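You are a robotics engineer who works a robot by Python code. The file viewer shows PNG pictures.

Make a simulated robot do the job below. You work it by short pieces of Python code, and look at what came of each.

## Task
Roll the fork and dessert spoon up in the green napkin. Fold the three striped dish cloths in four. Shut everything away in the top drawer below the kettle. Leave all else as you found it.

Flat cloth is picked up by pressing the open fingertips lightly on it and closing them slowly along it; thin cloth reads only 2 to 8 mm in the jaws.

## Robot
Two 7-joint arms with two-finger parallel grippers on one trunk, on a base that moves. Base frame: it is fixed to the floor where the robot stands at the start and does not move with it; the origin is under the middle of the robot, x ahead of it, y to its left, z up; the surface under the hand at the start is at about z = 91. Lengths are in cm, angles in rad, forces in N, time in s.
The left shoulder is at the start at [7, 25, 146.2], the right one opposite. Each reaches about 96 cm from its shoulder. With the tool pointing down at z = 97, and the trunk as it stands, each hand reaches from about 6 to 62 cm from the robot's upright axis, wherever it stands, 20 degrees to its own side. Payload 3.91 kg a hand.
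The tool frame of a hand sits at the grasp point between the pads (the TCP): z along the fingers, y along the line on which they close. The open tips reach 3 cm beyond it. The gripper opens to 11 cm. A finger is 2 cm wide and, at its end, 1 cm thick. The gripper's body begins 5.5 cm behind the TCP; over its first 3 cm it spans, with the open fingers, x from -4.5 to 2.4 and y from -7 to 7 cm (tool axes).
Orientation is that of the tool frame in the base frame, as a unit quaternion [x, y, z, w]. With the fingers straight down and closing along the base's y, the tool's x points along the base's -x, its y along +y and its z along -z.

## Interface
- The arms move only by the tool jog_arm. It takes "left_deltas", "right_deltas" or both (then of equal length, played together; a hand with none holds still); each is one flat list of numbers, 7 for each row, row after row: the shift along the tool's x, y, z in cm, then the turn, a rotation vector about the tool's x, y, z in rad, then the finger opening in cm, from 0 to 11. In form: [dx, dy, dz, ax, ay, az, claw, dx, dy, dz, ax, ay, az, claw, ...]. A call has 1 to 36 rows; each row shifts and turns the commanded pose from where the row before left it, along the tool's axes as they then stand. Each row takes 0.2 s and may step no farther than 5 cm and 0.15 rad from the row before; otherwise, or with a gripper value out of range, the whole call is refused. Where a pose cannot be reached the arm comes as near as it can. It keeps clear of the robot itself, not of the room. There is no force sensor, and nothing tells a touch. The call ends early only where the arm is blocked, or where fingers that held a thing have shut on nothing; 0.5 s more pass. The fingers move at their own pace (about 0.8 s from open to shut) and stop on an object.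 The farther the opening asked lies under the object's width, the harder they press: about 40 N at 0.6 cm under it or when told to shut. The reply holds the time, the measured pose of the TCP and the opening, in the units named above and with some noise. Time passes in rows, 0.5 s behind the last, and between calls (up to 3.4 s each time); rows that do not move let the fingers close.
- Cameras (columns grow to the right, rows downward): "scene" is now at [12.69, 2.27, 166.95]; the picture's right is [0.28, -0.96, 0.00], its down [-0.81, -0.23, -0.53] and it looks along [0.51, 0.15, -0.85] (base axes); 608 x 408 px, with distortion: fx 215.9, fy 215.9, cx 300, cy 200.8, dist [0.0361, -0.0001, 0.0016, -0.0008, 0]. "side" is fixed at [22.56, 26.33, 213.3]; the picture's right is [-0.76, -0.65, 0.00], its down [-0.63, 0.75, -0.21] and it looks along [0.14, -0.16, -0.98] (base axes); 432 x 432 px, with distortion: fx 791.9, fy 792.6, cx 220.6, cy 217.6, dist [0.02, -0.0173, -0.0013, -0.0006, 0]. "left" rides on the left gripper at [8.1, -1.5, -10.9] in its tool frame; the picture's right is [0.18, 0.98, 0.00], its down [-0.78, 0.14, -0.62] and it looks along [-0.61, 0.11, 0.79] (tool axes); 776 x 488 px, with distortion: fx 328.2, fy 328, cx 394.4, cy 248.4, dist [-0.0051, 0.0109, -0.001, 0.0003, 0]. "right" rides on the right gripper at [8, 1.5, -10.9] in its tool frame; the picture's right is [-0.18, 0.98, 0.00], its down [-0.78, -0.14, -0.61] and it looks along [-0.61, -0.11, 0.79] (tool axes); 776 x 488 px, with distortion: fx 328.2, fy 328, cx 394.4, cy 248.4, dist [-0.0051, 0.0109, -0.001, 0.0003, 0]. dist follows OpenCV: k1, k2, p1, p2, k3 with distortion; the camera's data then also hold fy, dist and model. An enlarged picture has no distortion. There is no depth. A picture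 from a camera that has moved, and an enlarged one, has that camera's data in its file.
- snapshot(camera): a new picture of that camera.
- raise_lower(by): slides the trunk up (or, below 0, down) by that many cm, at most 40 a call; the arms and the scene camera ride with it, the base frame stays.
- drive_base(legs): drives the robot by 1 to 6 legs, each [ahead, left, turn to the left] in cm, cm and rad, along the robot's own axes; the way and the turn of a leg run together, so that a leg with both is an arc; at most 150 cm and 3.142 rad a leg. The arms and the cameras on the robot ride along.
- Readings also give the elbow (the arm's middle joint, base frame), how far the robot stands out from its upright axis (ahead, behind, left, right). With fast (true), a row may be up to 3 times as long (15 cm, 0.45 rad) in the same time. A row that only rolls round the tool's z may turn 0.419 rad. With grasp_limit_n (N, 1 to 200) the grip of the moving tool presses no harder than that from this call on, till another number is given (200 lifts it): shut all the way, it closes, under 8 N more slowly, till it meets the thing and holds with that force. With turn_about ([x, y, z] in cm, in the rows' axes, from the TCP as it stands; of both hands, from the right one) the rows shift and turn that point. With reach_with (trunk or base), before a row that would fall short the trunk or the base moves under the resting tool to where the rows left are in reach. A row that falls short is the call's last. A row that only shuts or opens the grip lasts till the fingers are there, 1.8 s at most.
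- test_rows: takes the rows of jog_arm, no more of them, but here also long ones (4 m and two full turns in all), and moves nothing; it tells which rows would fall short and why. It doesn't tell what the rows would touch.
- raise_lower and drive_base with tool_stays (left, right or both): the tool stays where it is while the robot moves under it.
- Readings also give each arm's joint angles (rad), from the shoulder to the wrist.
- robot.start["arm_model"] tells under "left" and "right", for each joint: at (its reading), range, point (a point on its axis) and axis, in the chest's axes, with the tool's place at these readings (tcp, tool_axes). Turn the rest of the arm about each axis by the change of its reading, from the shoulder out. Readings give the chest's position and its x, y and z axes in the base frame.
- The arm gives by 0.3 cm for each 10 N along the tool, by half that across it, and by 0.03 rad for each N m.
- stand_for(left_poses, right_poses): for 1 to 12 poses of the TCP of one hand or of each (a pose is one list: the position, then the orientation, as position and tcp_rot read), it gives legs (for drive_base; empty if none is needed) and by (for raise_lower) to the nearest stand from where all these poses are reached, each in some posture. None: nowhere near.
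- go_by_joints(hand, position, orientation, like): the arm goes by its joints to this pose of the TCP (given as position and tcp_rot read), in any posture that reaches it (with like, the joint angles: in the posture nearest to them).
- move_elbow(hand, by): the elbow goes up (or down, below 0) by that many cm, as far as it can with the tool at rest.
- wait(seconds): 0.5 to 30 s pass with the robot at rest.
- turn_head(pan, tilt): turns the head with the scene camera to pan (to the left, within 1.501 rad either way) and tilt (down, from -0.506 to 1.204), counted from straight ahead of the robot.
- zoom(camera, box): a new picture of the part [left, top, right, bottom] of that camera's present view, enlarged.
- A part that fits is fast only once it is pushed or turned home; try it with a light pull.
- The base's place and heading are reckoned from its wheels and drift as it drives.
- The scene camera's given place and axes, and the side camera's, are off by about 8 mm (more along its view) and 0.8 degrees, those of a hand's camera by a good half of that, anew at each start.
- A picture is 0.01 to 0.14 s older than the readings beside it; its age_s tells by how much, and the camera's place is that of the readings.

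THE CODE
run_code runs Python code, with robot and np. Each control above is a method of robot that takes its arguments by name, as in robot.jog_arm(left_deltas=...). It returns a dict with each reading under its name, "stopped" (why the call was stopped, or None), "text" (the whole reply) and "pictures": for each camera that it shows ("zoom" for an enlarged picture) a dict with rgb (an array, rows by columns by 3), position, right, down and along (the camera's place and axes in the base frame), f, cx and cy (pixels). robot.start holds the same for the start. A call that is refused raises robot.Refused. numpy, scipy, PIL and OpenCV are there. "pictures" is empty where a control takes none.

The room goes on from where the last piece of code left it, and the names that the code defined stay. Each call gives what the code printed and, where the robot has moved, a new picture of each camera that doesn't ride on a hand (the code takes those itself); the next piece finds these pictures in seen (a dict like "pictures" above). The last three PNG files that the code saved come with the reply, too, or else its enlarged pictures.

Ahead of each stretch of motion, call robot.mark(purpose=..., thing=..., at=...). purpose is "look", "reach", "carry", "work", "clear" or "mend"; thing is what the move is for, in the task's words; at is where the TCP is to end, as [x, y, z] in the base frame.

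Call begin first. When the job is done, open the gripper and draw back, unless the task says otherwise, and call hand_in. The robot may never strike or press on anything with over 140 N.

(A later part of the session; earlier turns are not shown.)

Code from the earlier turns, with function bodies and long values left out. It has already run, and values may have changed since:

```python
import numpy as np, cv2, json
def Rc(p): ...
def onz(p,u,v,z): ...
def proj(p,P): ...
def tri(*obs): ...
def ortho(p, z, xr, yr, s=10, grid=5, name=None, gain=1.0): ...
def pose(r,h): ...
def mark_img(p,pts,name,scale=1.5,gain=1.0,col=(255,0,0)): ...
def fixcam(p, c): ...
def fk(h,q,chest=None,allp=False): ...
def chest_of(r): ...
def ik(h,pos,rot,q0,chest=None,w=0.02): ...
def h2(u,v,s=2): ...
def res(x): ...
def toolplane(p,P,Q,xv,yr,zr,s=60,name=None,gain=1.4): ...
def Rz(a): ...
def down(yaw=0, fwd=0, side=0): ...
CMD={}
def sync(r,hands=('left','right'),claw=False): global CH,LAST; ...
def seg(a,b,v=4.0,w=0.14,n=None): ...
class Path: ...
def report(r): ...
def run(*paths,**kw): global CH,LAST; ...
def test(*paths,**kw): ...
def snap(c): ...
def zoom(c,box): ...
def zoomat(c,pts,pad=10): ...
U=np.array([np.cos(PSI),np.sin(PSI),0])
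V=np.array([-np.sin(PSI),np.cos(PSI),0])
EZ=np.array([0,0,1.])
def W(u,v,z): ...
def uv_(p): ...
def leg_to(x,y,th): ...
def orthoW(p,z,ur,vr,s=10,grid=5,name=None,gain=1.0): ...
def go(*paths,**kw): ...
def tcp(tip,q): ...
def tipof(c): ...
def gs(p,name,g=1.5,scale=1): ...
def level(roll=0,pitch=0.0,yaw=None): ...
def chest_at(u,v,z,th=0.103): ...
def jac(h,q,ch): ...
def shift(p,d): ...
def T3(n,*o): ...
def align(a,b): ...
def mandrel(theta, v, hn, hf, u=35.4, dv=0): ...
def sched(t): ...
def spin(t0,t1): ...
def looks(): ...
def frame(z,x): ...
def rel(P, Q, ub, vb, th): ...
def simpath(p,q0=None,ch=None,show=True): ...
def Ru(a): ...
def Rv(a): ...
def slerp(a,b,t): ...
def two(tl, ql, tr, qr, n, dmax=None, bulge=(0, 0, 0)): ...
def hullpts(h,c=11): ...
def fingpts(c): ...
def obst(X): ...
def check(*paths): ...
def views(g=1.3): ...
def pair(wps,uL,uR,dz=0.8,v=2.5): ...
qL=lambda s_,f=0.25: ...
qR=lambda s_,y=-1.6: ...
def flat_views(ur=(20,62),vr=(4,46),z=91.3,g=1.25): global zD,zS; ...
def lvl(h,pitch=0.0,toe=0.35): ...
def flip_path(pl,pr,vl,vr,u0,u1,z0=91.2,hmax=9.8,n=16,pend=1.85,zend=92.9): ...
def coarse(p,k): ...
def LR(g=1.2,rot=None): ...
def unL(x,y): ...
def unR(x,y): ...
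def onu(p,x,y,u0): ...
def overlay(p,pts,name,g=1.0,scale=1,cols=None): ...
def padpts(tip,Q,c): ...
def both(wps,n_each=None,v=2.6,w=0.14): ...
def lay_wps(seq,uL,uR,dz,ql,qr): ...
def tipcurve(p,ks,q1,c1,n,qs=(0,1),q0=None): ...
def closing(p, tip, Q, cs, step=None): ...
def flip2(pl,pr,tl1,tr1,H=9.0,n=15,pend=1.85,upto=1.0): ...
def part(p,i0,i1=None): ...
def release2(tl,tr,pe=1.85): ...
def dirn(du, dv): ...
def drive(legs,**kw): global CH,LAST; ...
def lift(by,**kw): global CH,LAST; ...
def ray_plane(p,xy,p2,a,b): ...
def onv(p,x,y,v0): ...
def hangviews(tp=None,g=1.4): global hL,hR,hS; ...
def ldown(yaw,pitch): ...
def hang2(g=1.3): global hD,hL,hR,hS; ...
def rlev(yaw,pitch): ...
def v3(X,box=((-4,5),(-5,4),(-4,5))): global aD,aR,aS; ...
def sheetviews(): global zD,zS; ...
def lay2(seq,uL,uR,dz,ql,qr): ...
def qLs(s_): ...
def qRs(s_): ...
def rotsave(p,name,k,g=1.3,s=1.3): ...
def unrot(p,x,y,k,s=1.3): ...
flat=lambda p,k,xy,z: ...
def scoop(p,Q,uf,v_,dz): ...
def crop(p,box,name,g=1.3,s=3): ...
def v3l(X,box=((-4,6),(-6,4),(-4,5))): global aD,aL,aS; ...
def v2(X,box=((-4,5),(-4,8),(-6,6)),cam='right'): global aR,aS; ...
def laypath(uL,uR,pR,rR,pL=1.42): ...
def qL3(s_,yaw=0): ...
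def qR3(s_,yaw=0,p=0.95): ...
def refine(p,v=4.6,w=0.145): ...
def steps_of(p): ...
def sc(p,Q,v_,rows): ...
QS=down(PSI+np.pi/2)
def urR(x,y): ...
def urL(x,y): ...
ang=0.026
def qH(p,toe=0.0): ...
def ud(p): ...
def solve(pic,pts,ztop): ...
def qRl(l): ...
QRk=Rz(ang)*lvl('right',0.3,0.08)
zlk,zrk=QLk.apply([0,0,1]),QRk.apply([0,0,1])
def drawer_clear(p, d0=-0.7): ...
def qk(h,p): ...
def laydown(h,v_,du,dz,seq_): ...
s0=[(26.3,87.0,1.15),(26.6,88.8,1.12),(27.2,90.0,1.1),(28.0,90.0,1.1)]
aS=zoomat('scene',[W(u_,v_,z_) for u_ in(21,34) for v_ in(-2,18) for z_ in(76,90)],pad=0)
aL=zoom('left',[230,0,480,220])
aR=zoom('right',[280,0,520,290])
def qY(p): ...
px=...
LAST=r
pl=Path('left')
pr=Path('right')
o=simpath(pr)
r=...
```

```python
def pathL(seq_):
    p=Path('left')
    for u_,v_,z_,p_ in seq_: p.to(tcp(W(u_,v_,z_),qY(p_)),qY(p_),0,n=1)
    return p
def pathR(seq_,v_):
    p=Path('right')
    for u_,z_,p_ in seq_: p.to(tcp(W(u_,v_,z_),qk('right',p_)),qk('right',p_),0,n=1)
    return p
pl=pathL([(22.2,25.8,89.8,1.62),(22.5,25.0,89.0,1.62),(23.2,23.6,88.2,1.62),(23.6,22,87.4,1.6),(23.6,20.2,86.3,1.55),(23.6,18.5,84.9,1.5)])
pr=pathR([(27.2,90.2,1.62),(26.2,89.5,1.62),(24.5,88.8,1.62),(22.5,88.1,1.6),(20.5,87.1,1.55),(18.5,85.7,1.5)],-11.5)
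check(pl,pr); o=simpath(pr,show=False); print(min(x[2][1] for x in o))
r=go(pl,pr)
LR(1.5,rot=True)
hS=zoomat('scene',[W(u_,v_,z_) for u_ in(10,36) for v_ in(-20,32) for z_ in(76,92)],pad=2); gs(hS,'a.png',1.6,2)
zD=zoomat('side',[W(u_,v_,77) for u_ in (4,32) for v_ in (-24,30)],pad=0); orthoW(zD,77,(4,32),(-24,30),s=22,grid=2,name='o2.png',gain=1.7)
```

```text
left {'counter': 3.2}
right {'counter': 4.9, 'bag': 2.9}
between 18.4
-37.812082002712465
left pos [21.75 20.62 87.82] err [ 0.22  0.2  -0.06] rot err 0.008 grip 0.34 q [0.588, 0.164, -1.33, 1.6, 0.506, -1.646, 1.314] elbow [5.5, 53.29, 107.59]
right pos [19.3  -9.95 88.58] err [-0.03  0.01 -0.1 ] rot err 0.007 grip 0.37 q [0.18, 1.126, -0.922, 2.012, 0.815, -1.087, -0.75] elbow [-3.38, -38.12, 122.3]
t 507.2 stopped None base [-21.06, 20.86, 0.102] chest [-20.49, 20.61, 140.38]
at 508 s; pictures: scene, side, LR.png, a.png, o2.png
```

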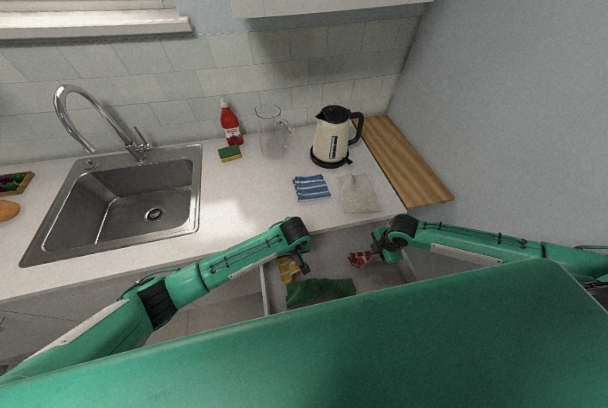

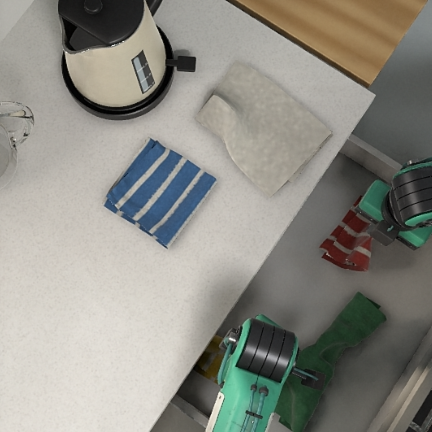

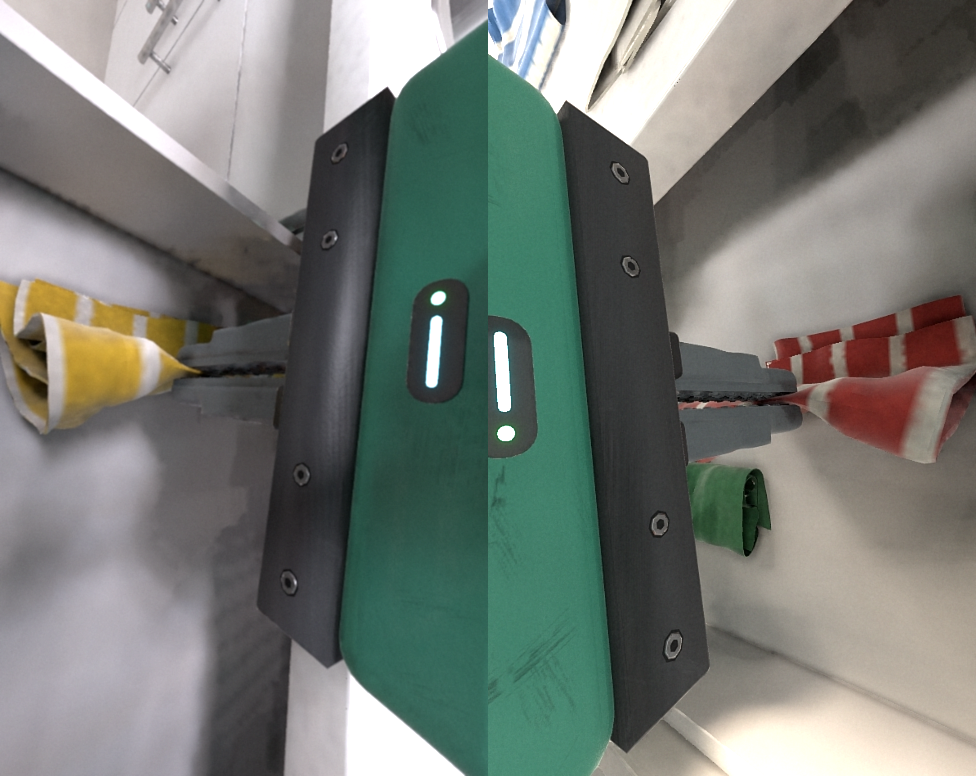

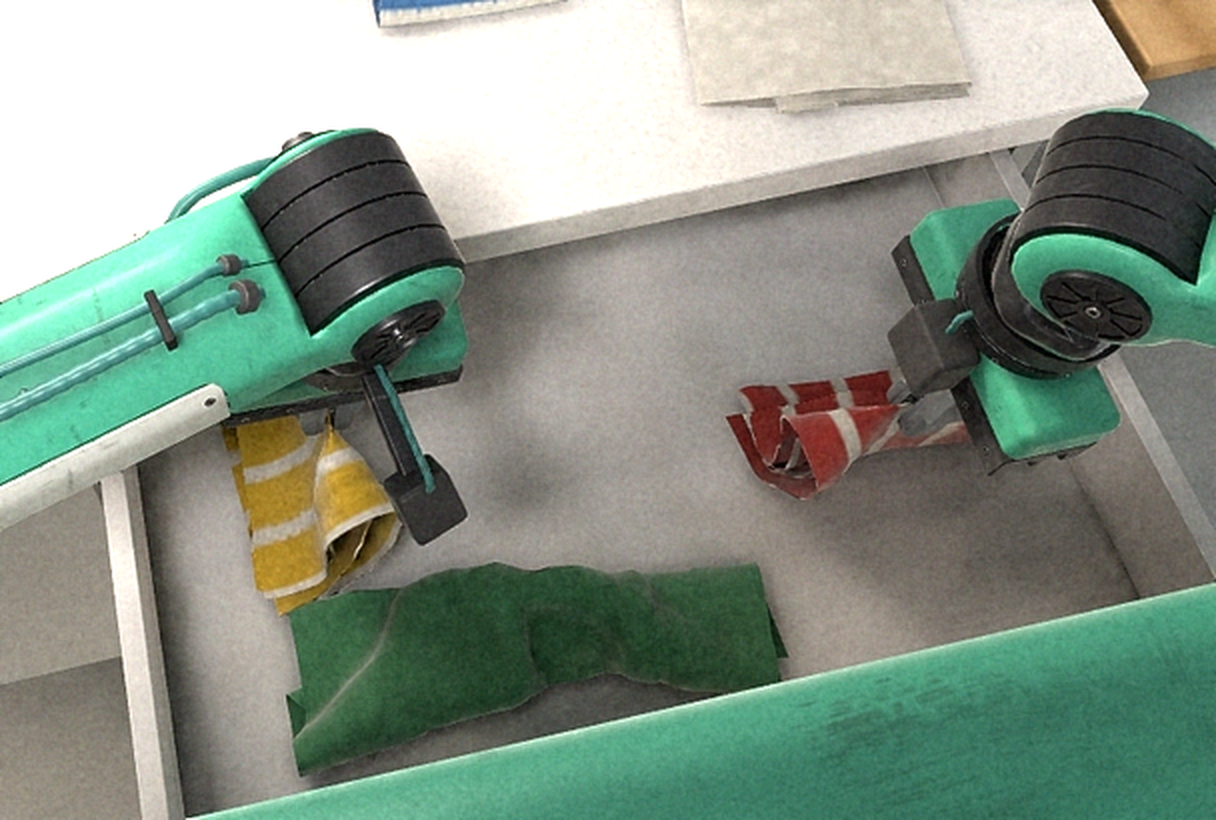

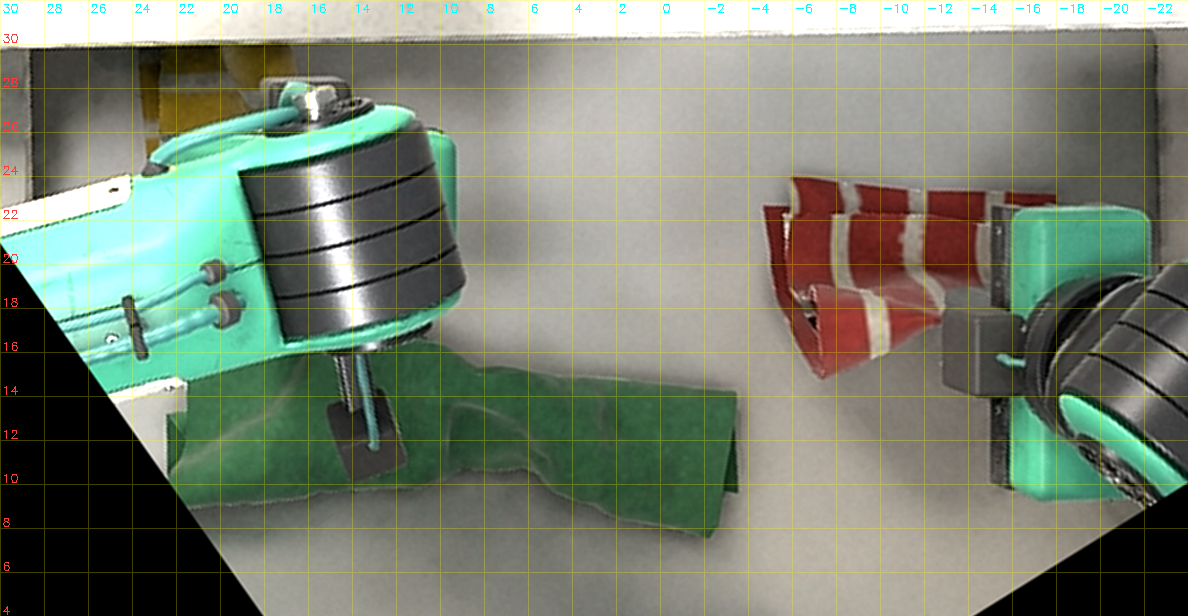

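```python
pl=pathL([(23.75,16.9,83.2,1.45),(23.9,15.4,81.3,1.4),(23.9,14.1,79.5,1.33),(23.9,13.2,78.2,1.27),(23.9,12.7,77.5,1.22)])
pr=pathR([(16.6,84.0,1.45),(14.9,82.0,1.4),(13.5,80.1,1.35),(12.6,78.7,1.3),(12.1,77.9,1.28)],-11.4)
check(pl,pr); print(drawer_clear(pl),drawer_clear(pr)); o=simpath(pr); print(uv_(LAST['right_elbow']))
if min(x[2][1] for x in o)>-38.4:
    r=go(pl,pr)
    LR(1.5,rot=True)
    hS=zoomat('scene',[W(u_,v_,z_) for u_ in(6,36) for v_ in(-20,32) for z_ in(76,88)],pad=2); gs(hS,'a.png',1.6,2)
    zD=zoomat('side',[W(u_,v_,77) for u_ in (4,32) for v_ in (-24,30)],pad=0); orthoW(zD,77,(4,32),(-24,30),s=22,grid=2,name='o2.png',gain=1.7)
```

```text
left {'counter': 1.4}
right {'counter': 7.0}
between 12.0
9.2 2.0
[ 0.12  1.13 -0.93  2.02  0.71 -1.02 -0.7 ] e0.0 elbow [ -8. -38. 122.] wrist [ 14. -13. 106.]
[ 0.04  1.13 -0.94  2.01  0.58 -0.94 -0.64] e0.0 elbow [-10. -38. 122.] wrist [ 11. -13. 104.]
[-0.03  1.11 -0.94  2.    0.46 -0.86 -0.58] e0.0 elbow [-11. -38. 121.] wrist [  9. -13. 101.]
[-0.09  1.1  -0.93  1.98  0.34 -0.8  -0.53] e0.0 elbow [-12. -38. 121.] wrist [  7. -13. 100.]
[-0.12  1.09 -0.93  1.96  0.28 -0.78 -0.5 ] e0.0 elbow [-13. -37. 120.] wrist [  6. -13.  99.]
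[-0.12  1.09 -0.93  1.96  0.28 -0.78 -0.5 ] e0.0 elbow [-13. -37. 120.] wrist [  6. -13.  99.]
[ -6.98071449 -37.6274956  122.3       ]
left pos [22.75 14.12 80.34] err [0.28 0.26 0.03] rot err 0.012 grip 0.35 q [0.602, -0.178, -1.44, 1.028, 0.412, -1.658, 1.286] elbow [6.68, 39.71, 108.41]
right pos [ 12.17 -10.42  80.88] err [-0.13  0.12  0.12] rot err 0.011 grip 0.46 q [-0.126, 1.096, -0.93, 1.969, 0.257, -0.766, -0.471] elbow [-9.21, -38.11, 120.71]
t 509.3 stopped None base [-21.06, 20.87, 0.102] chest [-20.61, 20.65, 140.39]
at 509 s; pictures: scene, side, LR.png, a.png, o2.png
```

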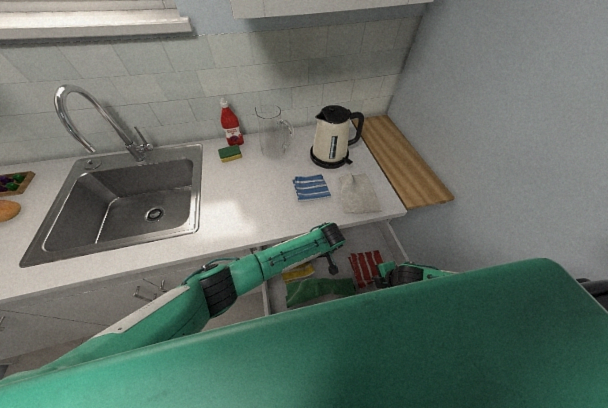

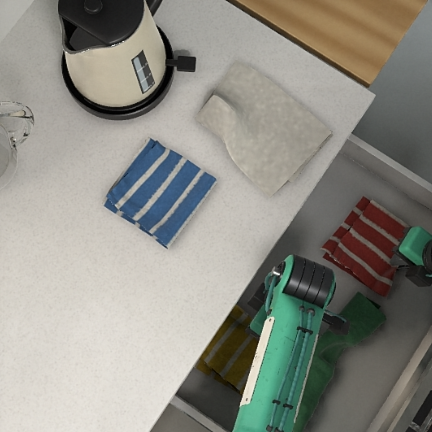

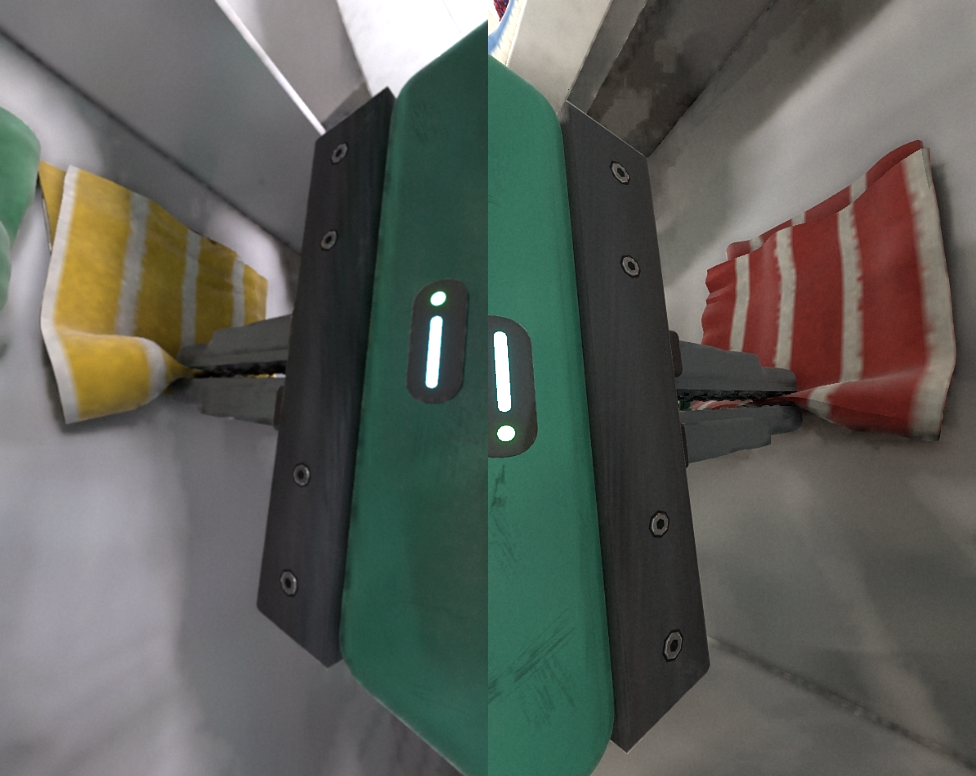

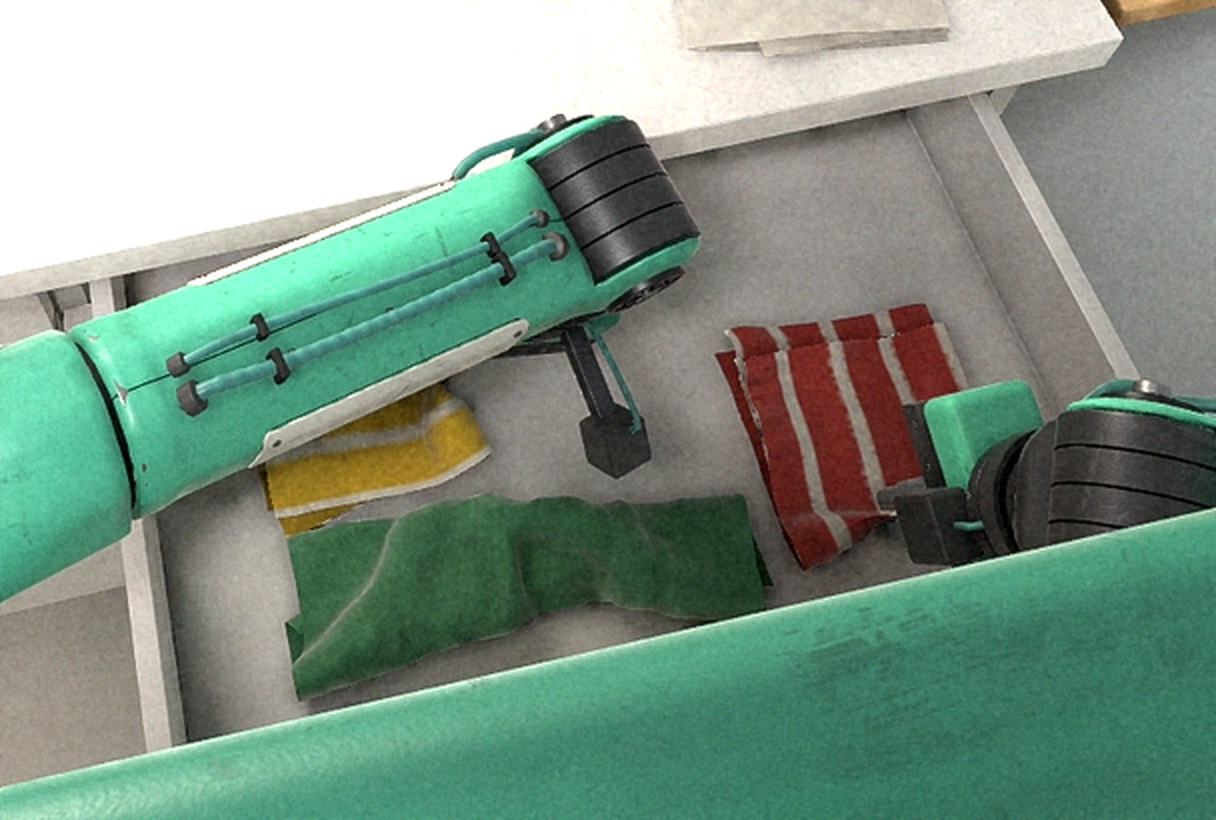

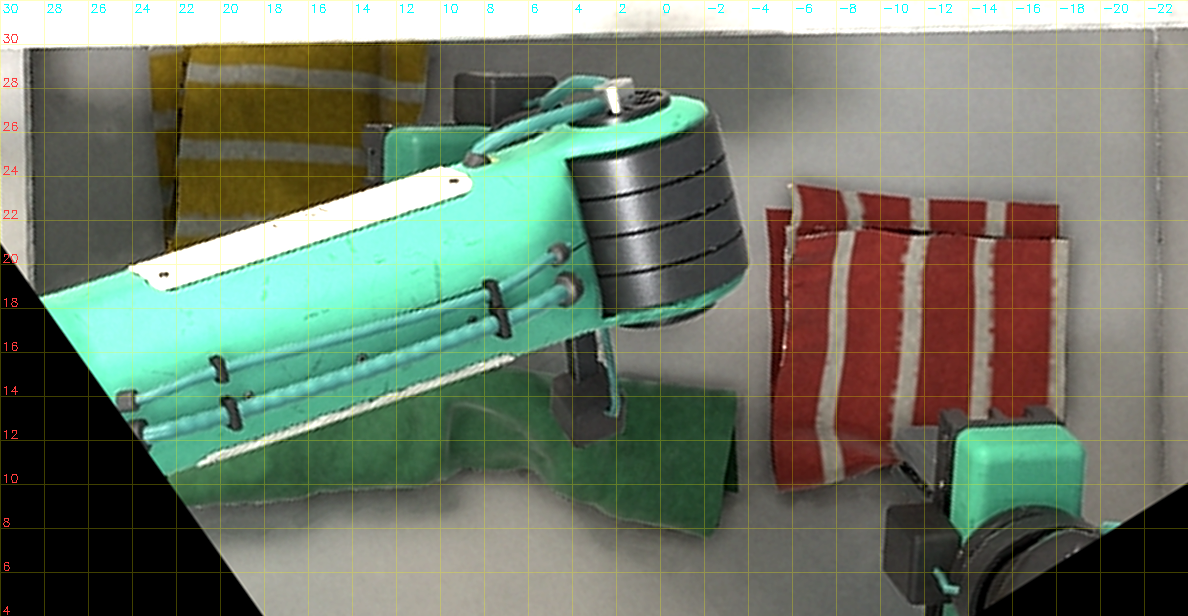

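```python
tl,tr=tipof(CMD['left']),tipof(CMD['right']); ql,qr=CMD['left'][1],CMD['right'][1]
pl,pr=Path('left'),Path('right')
for b,dz,c in[(0.05,0.3,1.0),(0.2,0.6,2.0),(0.5,1.2,2.6),(0.9,2.4,2.8),(1.2,4.2,3.0),(1.0,6.5,3.2)]:
    pl.to(tcp(tl-V*b+EZ*dz-U*0.1*dz,ql),ql,c,n=1); pr.to(tcp(tr-U*b+EZ*dz+V*0.25*max(dz-2.4,0),qr),qr,c,n=1)
check(pl,pr); print(drawer_clear(pr)); o=simpath(pr,show=False); print(min(x[2][1] for x in o))
robot.mark(purpose='clear',thing='folded yellow and red dish cloths',at=[float(x) for x in pr.end[0]])
r=go(pl,pr)
LR(1.5,rot=True)
hS=zoomat('scene',[W(u_,v_,z_) for u_ in(6,36) for v_ in(-20,32) for z_ in(76,88)],pad=2); gs(hS,'a.png',1.6,2)
```

```text
left {'counter': 1.6}
right {}
between 10.1
1.6
-39.19659744670439
left pos [22.23 12.9  85.87] err [ 0.31  0.1  -0.94] rot err 0.009 grip 3.04 q [0.632, -0.159, -1.421, 1.19, 0.436, -1.801, 1.325] elbow [7.7, 40.5, 108.99]
right pos [10.86 -9.09 84.91] err [-0.35  0.53 -2.35] rot err 0.012 grip 3.05 q [-0.147, 1.15, -0.915, 2.108, 0.258, -0.845, -0.426] elbow [-9.22, -39.2, 122.72]
t 511.9 stopped stopped in row 6 (right hand): the arm was blocked; the commanded pose is now the measured one base [-21.06, 20.85, 0.102] chest [-20.5, 20.57, 140.39]
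time_s: 511.9
left_position: [22.23, 12.9, 85.87]
left_tcp_rot: [-0.054, 0.982, 0.18, 0.031]
left_grip_width: 3.04
left_joint angles: [0.632, -0.159, -1.421, 1.19, 0.436, -1.801, 1.325]
left_elbow: [7.7, 40.5, 108.99]
right_position: [10.86, -9.09, 84.91]
right_tcp_rot: [0.742, -0.653, 0.062, -0.138]
right_grip_width: 3.05
right_joint angles: [-0.147, 1.15, -0.915, 2.108, 0.258, -0.845, -0.426]
right_elbow: [-9.22, -39.2, 122.72]
left joints allow a turn about the tool's z of: [4.712, -0.698]
right joints allow a turn about the tool's z of: [4.538, -3.491]
trunk travel left (down, up): [-83.9, 10.1]
robot x, y, heading: [-21.06, 20.85, 0.102]
stands out: [46.0, 29.0, 32.0, 69.0]
chest position: [-20.5, 20.57, 140.39]
chest axes: [[0.9951, 0.099, -0.0023], [-0.099, 0.9951, 0.0021], [0.0025, -0.0019, 1.0]]
head pan, tilt: [-0.201, 0.951]
stopped in row 6 (right hand): the arm was blocked; the commanded pose is now the measured one
at 512 s; pictures: scene, side, LR.png, a.png
```

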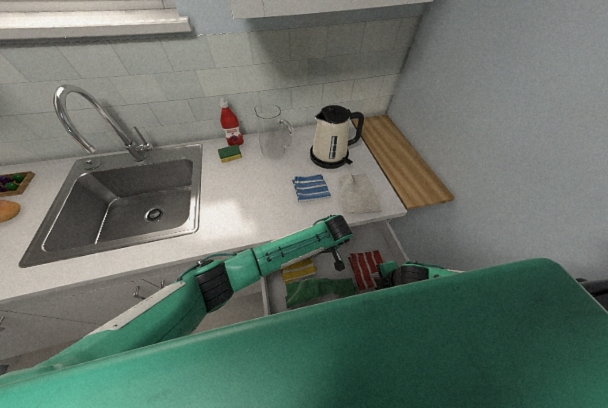

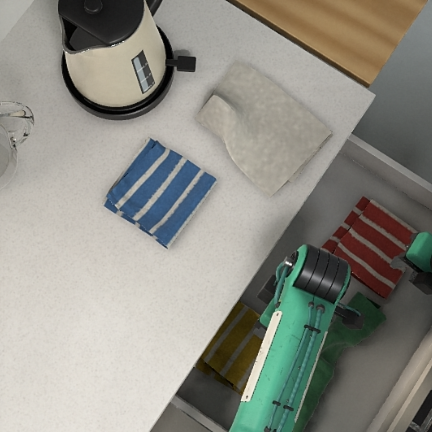

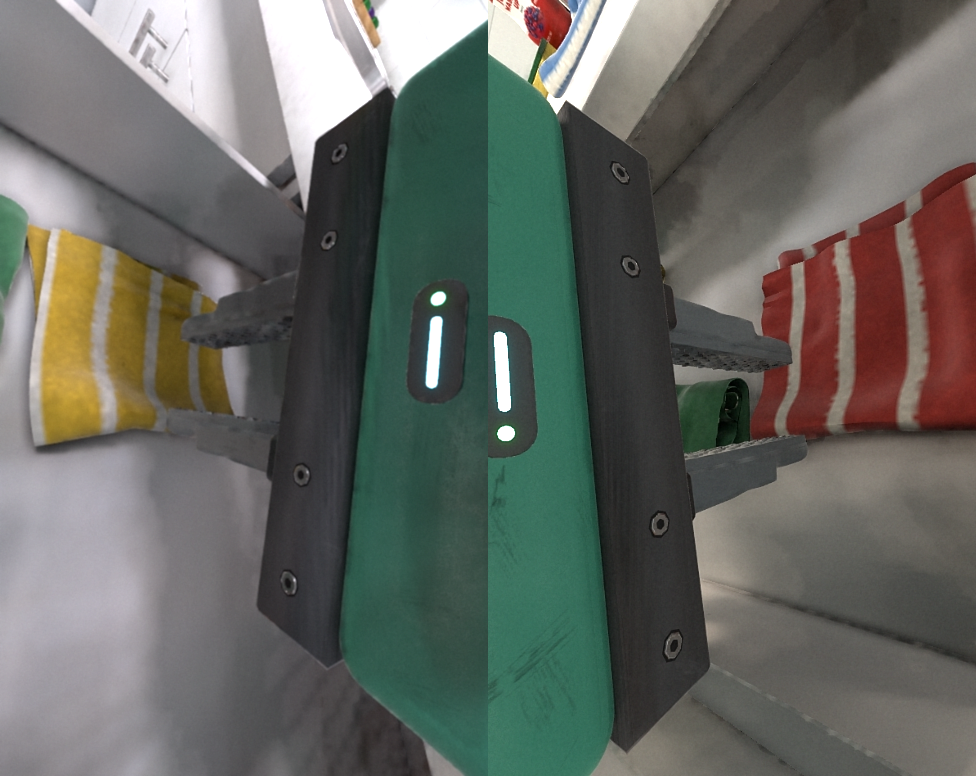

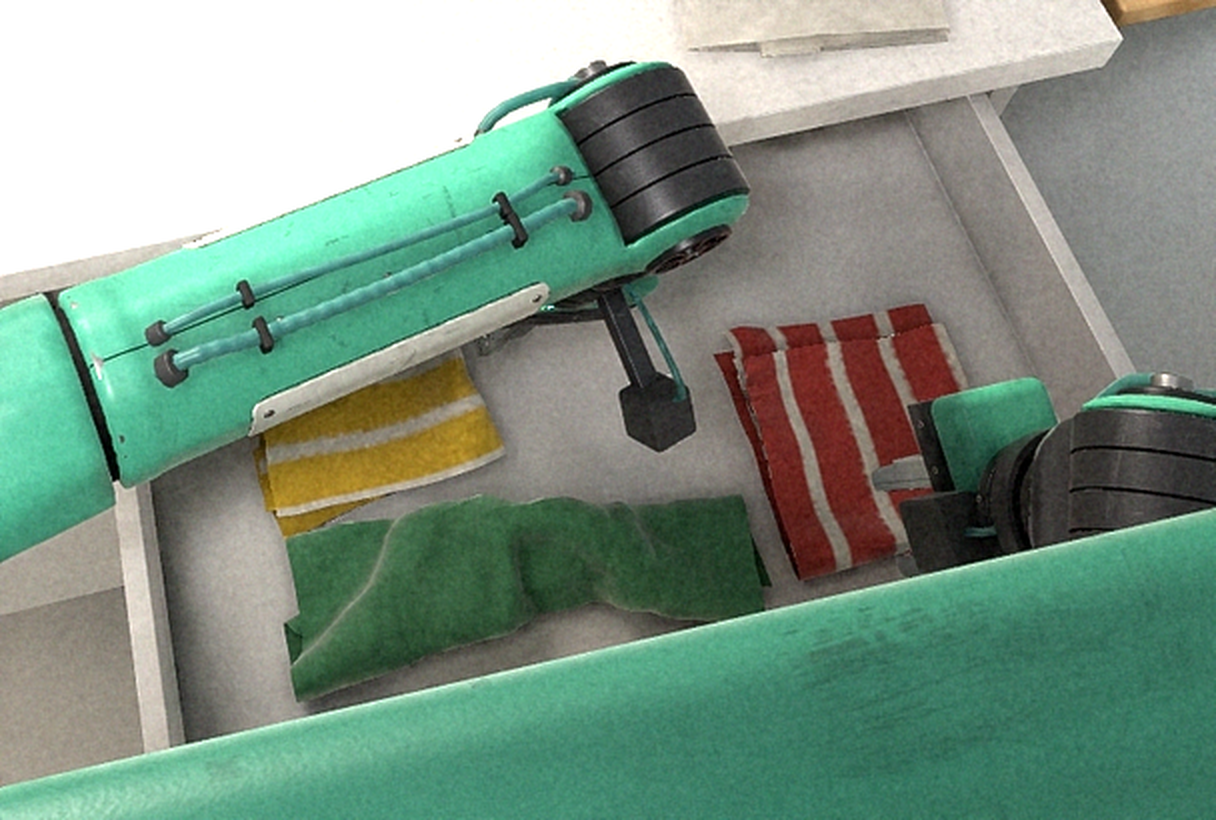

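```python
print(uv_(tipof(CMD['right'])).round(1),uv_(tipof(CMD['left'])).round(1),uv_(LAST['right_elbow']).round(1))
QS2=Rz(ang)*QS
pl=Path('left'); tipcurve(pl,[tipof(CMD['left']),W(22.8,17,90),W(21,30,99),W(19,42,104)],CMD['left'][1],4,10)
pr=Path('right'); tipcurve(pr,[tipof(CMD['right']),W(13.5,-6.5,83.5),W(17.5,-2,89),W(25,2,98),W(38,4.3,100),W(50.6,4.8,96)],QS2,6.5,19,qs=(0.2,0.8))
o=simpath(pr,show=False); print(np.array([x[2] for x in o]).round(1).tolist())
check(pl,pr); print(drawer_clear(pl),drawer_clear(pr),steps_of(pl),steps_of(pr)); test(pl,pr)
```

```text
[10.8 -9.8 82. ] [23.6 11.8 83.1] [-12.9 -38.1 122.7]
[[-12.1, -37.4, 120.4], [-11.2, -36.6, 119.0], [-10.2, -35.9, 118.0], [-9.0, -35.3, 117.2], [-7.3, -34.4, 116.3], [-5.4, -33.5, 115.6], [-3.2, -32.5, 115.0], [-1.0, -31.4, 114.6], [1.2, -30.1, 114.2], [3.3, -28.7, 113.9], [5.6, -27.1, 113.8], [7.8, -25.5, 113.9], [10.0, -23.9, 114.2], [12.0, -22.3, 114.7], [13.8, -20.7, 115.3], [15.2, -19.3, 115.8], [16.4, -17.9, 116.3], [17.7, -16.3, 116.8], [18.9, -14.4, 117.5]]
left {'counter': 3.6}
right {'kettle': 7.5}
between 9.5
10.3 4.0 (np.float64(3.85), np.float64(0.0), 10) (np.float64(3.05), np.float64(0.027), 19)
every row is in reach
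at 512 s; pictures: scene, side
```

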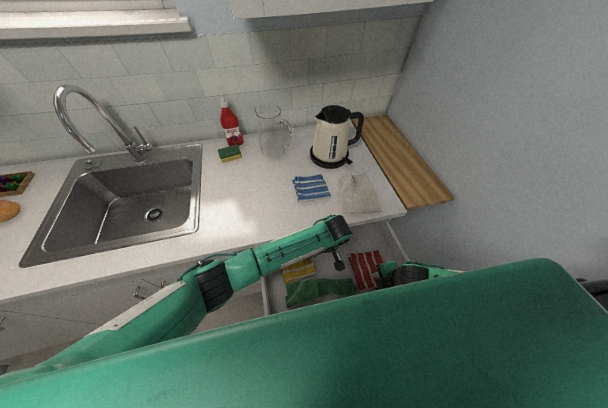

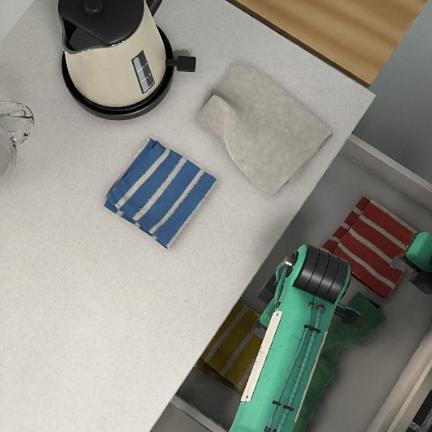

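```python
robot.mark(purpose='reach',thing='folded blue dish cloth',at=[float(x) for x in tcp(W(50.6,4.8,91.7),QS2)])
pr.to(tcp(W(50.6,4.8,93.0),QS2),QS2,6.5,n=2).to(tcp(W(50.6,4.8,91.7),QS2),QS2,6.5,n=2)
r=go(pl,pr)
if not r['stopped']:
    pr=Path('right').to(tcp(W(34.8,4.4,91.7),QS2),QS2,6.5,n=9).to(tcp(W(34.8,4.4,93.0),QS2),QS2,6.5,n=1)
    tB=W(29.65,4.5,92.0)
    tipcurve(pr,[tipof(pr.end),W(33,4.3,97),W(28,4.1,98),W(24.8,4.0,96),tB-5*zrk],QRk,4.2,12,qs=(0.1,1))
    o=simpath(pr,show=False); em=min(x[2][1] for x in o); print(em,steps_of(pr)); check(pr)
    for P,Q,c in pr.L[9:]: t=tipof((P,Q,c)); lo=min([t+Q.apply([0,s*(c/2+1),0]) for s in(-1,1)],key=lambda x:x[2]); print(uv_(lo).round(1),end=' ')
    if em>-35:
        robot.mark(purpose='carry',thing='folded blue dish cloth, slide to the counter edge',at=[float(x) for x in tcp(W(34.8,4.4,91.7),QS2)])
        r=go(pr)
aR=zoom('right',[290,0,480,280]); rotsave(aR,'b.png',-1,1.2,1.3)
zD=zoomat('side',[W(u_,v_,91) for u_ in (22,46) for v_ in (-8,18)],pad=0); orthoW(zD,91.5,(22,46),(-8,18),s=30,grid=2,name='o2.png',gain=1.2)
hS=zoomat('scene',[W(u_,v_,z_) for u_ in(6,44) for v_ in(-20,32) for z_ in(76,92)],pad=2); gs(hS,'a.png',1.6,2)
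```

```text
left pos [ 14.8   42.54 106.73] err [-0.01 -0.   -0.07] rot err 0.005 grip 3.94 q [1.309, 0.651, -1.824, 2.295, 1.101, -1.778, 1.719] elbow [13.0, 72.11, 131.29]
right pos [49.94  9.68 94.86] err [0.02 0.1  0.16] rot err 0.008 grip 6.35 q [0.859, 0.337, -0.932, 1.117, 0.822, -1.543, -1.03] elbow [19.41, -12.0, 116.2]
t 517.5 stopped None base [-21.06, 20.86, 0.102] chest [-20.32, 20.93, 140.32]
-31.217368837193774 (np.float64(1.92), np.float64(0.118), 22)
right {}
[39.   4.5 93. ] [38.6  4.5 94.6] [29.9  4.2 95.5] [29.4  4.2 96. ] [28.7  4.1 96. ] [27.7  4.1 96. ] [26.5  4.  95.9] [25.5  4.  95.7] [24.5  4.  95.3] [23.5  3.9 94.3] [23.1  3.9 93.2] [23.5  3.9 92. ] [24.   4.  90.5] left pos [ 14.8   42.49 106.73] err [-0.01 -0.05 -0.07] rot err 0.005 grip 3.94 q [1.309, 0.651, -1.822, 2.29, 1.101, -1.777, 1.714] elbow [13.02, 72.21, 131.3]
right pos [21.58  5.69 94.47] err [-0.02 -0.05  0.11] rot err 0.006 grip 4.25 q [-0.08, 0.796, -1.019, 2.058, -1.061, -0.946, 0.127] elbow [-10.0, -30.69, 111.11]
t 522.9 stopped None base [-21.06, 20.86, 0.102] chest [-20.5, 20.83, 140.3]
at 523 s; pictures: scene, side, b.png, o2.png, a.png
```

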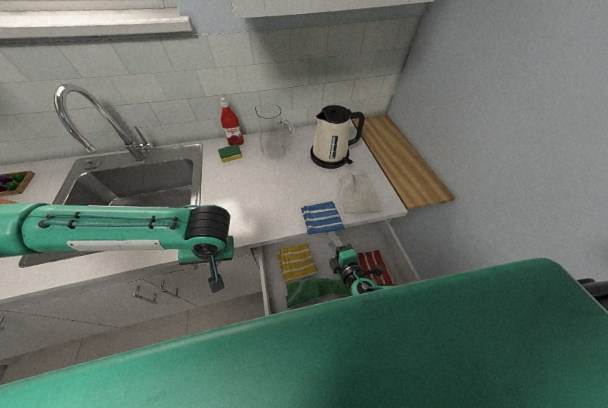

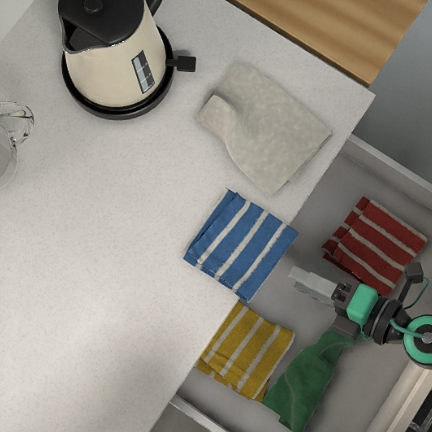

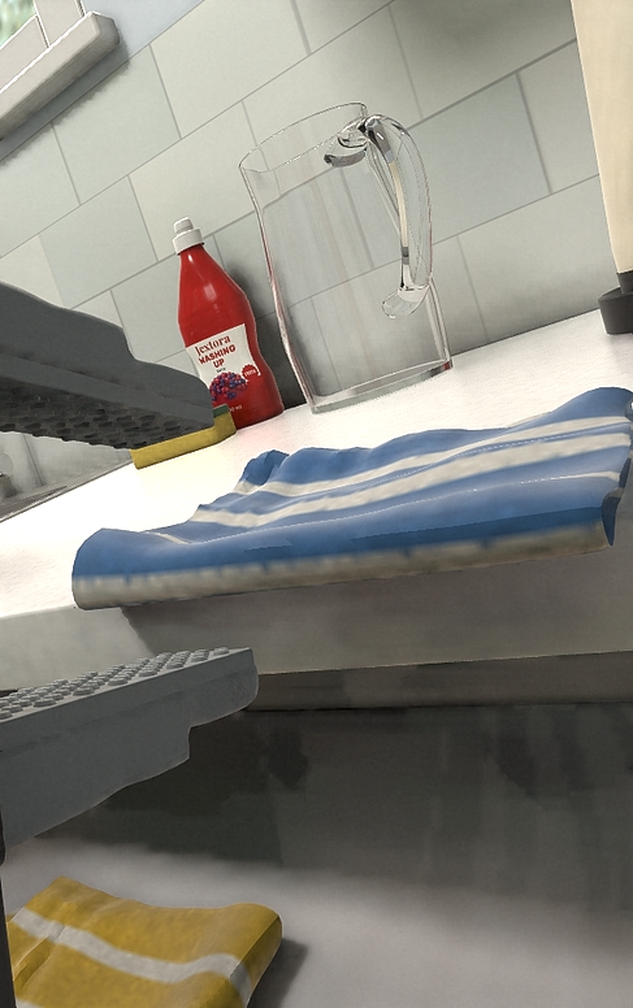

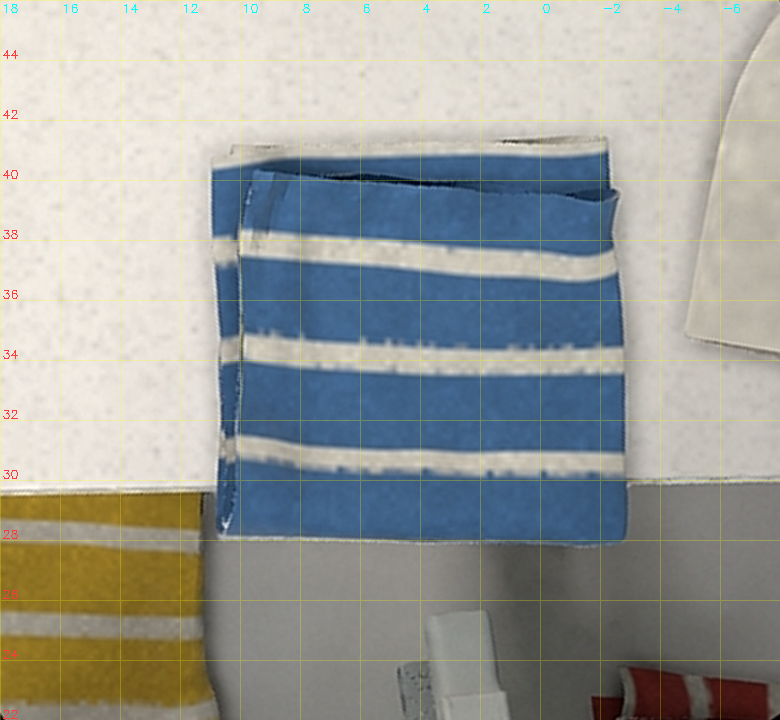

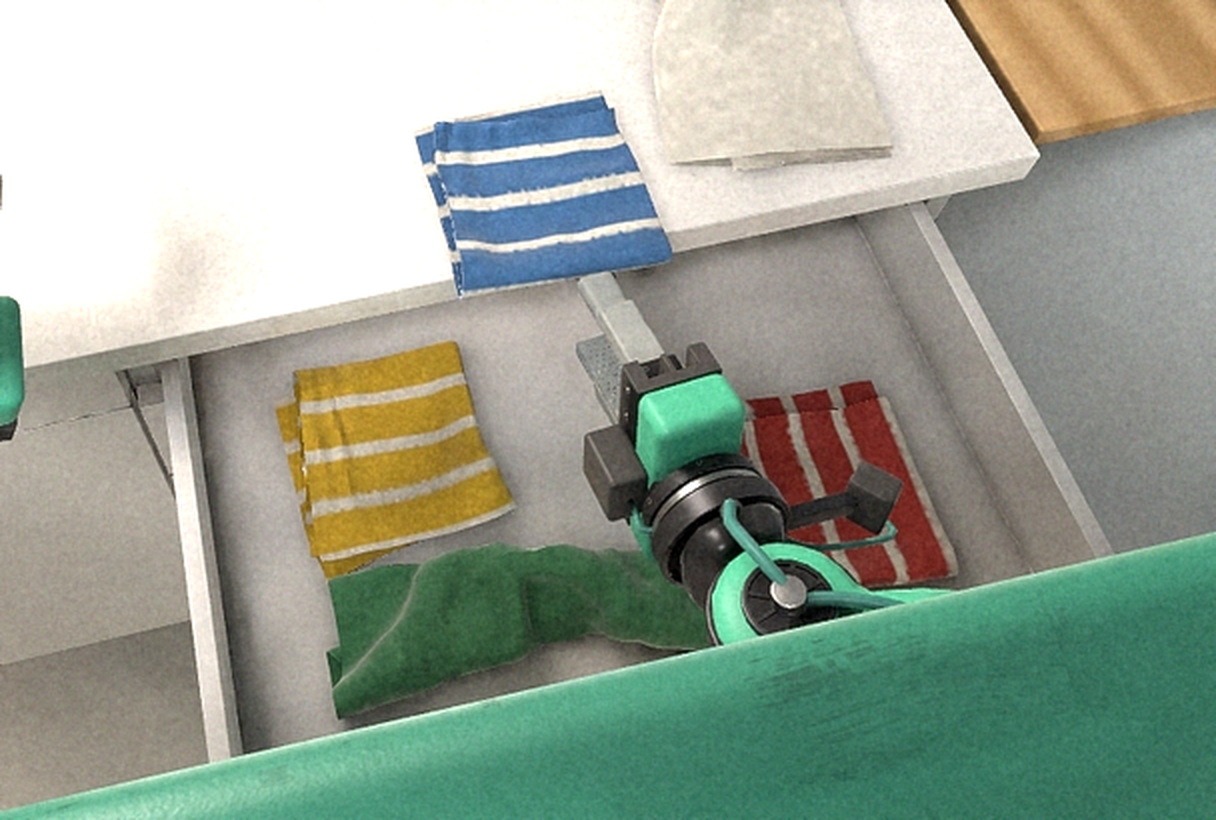

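```python
tB=W(29.8,4.55,91.75)
pr=Path('right').to(tcp(tB-2.2*zrk-EZ*0.2,QRk),QRk,4.2,n=2).to(tcp(tB-EZ*0.1,QRk),QRk,4.0,n=2); closing(pr,tB,QRk,[2.6,1.4,0,0],step=V*0.11)
robot.mark(purpose='reach',thing='folded blue dish cloth',at=[float(x) for x in pr.end[0]])
r=go(pr)
def qB(p): return Rz(ang-np.pi/2)*lvl('right',p,0.08)
pr=Path('right')
tipcurve(pr,[tB,W(29.4,4.5,96),W(27.6,4.0,101.5),W(24.5,2.5,104)],qk('right',1.3),0,9)
tipcurve(pr,[tipof(pr.end),W(22.8,-1,101),W(22.5,-4,96),W(22.6,-5.0,90.8)],qB(1.72),0,13)
o=simpath(pr); em=min(x[2][1] for x in o); print(em,steps_of(pr)); check(pr,Path('left').hold(1))
if em>-36.3 and 0.25<r['right_grip_width']<0.7 and not r['stopped']:
    robot.mark(purpose='carry',thing='folded blue dish cloth',at=[float(x) for x in tcp(W(24.3,8,78.2),qB(1.25))])
    r=go(pr)
gs(snap('right'),'b.png',1.5,1.3)
hS=zoomat('scene',[W(u_,v_,z_) for u_ in(10,36) for v_ in(-20,26) for z_ in(76,92)],pad=2); gs(hS,'a.png',1.6,2)
zD=zoomat('side',[W(u_,v_,77) for u_ in (4,32) for v_ in (-24,30)],pad=0); orthoW(zD,77,(4,32),(-24,30),s=22,grid=2,name='o2.png',gain=1.7)
```

```text
left pos [ 14.81  42.5  106.73] err [ 0.   -0.04 -0.07] rot err 0.005 grip 3.94 q [1.309, 0.651, -1.824, 2.29, 1.101, -1.777, 1.714] elbow [13.02, 72.21, 131.3]
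right pos [26.37  6.68 92.78] err [-0.06 -0.09  0.15] rot err 0.004 grip 0.82 q [0.01, 0.735, -1.011, 1.944, -1.012, -0.887, 0.124] elbow [-7.51, -28.68, 109.61]
t 525.0 stopped None base [-21.06, 20.86, 0.102] chest [-20.46, 20.84, 140.32]
[ 0.07  0.77 -1.03  2.03 -0.75 -0.94 -0.04] e0.0 elbow [ -8. -29. 110.] wrist [ 10.   2. 102.]
[ 0.33  0.85 -1.01  2.29  0.09 -1.29 -0.4 ] e0.0 elbow [ -2. -31. 115.] wrist [ 14.   2. 116.]
[ 0.51  0.87 -0.89  2.33  0.76 -1.62 -0.48] e0.0 elbow [  3. -32. 117.] wrist [ 19.   1. 125.]
[ 0.35  0.92 -0.77  2.31  0.77 -1.59 -0.09] e0.0 elbow [ -2. -33. 117.] wrist [ 18.  -3. 122.]
[ 0.21  0.92 -0.65  2.21  0.79 -1.52  0.26] e0.0 elbow [ -5. -33. 116.] wrist [ 20.  -6. 119.]
[ 0.08  0.85 -0.55  2.09  0.8  -1.47  0.6 ] e0.0 elbow [ -8. -32. 113.] wrist [ 21.  -8. 114.]
[ 0.06  0.83 -0.52  2.06  0.79 -1.45  0.68] e0.0 elbow [ -8. -31. 113.] wrist [ 21.  -8. 112.]
-33.5417096399235 (np.float64(1.92), np.float64(0.124), 22)
right {}
left {}
between 20.9
at 525 s; pictures: scene, side, b.png, a.png, o2.png
```

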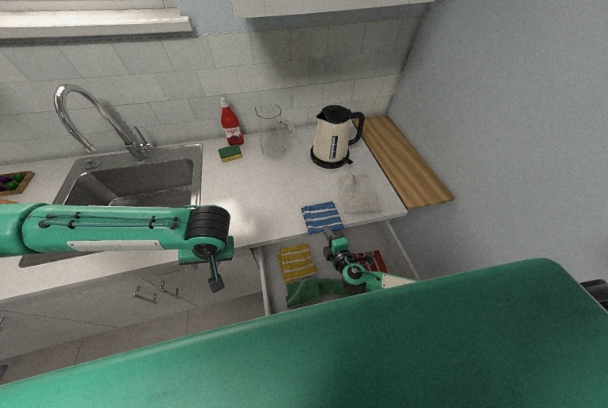

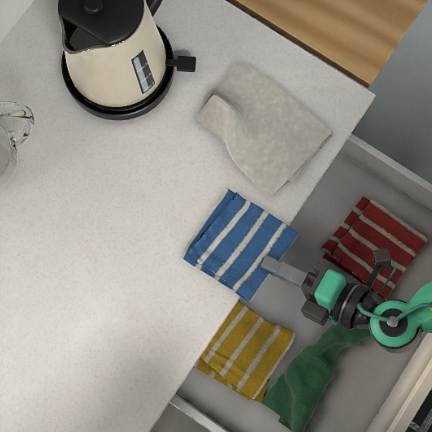

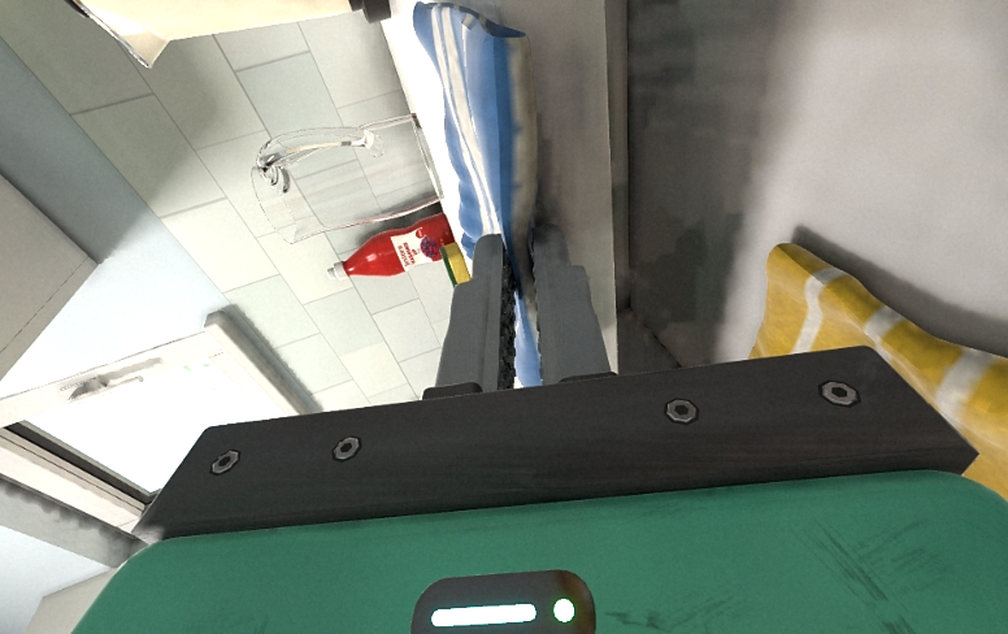

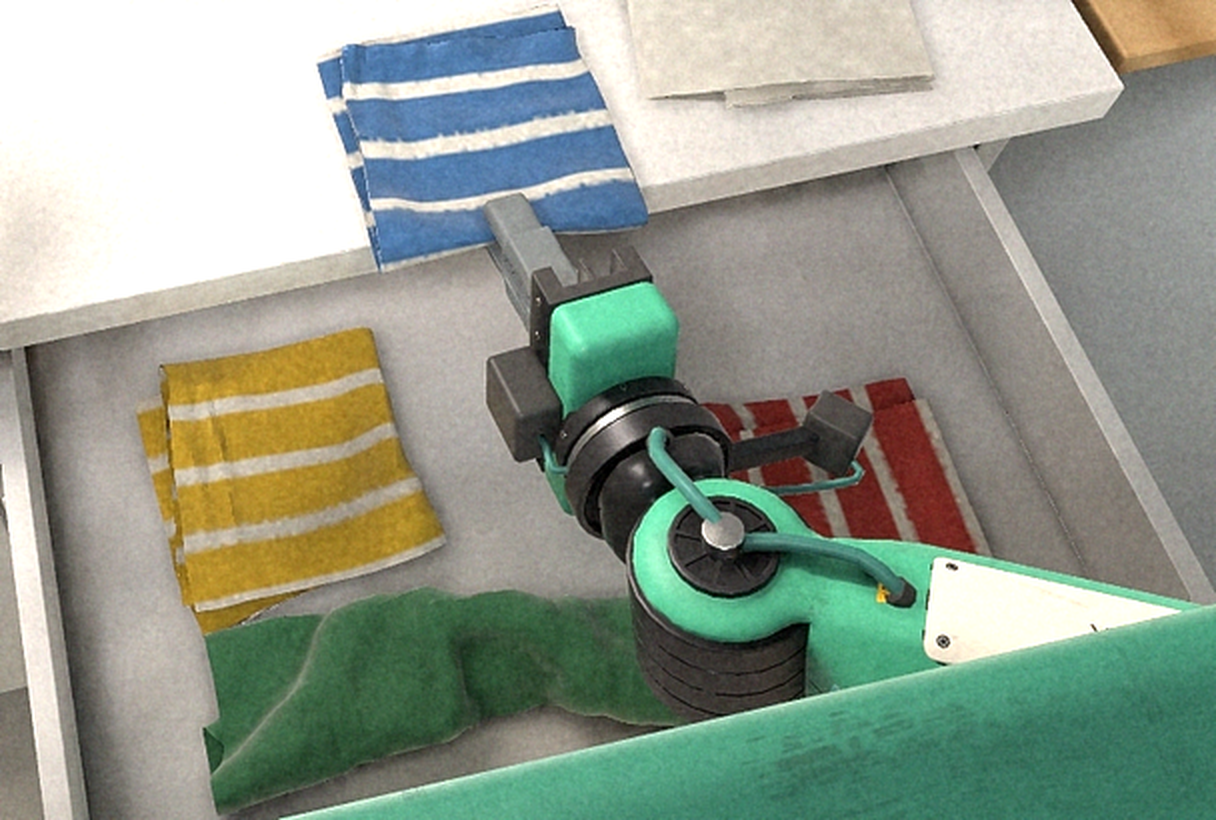

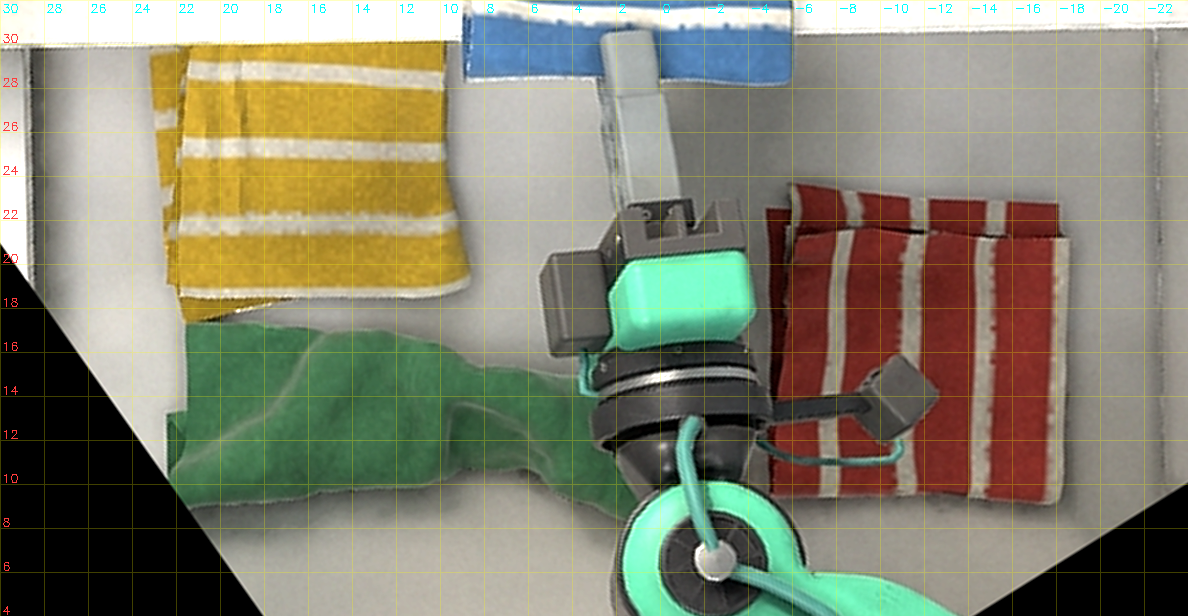

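```python
aR=zoom('right',[330,120,470,260]); rotsave(aR,'b.png',-1,1.6,1.3)
r=robot.wait(seconds=0.5); print(r['right_grip_width'],uv_(r['right_position']).round(2),uv_(CMD['right'][0]).round(2))
```

```text
0.38 [26.91  4.18 92.76] [26.95  4.24 92.63]
at 525 s; pictures: scene, side, b.png
```

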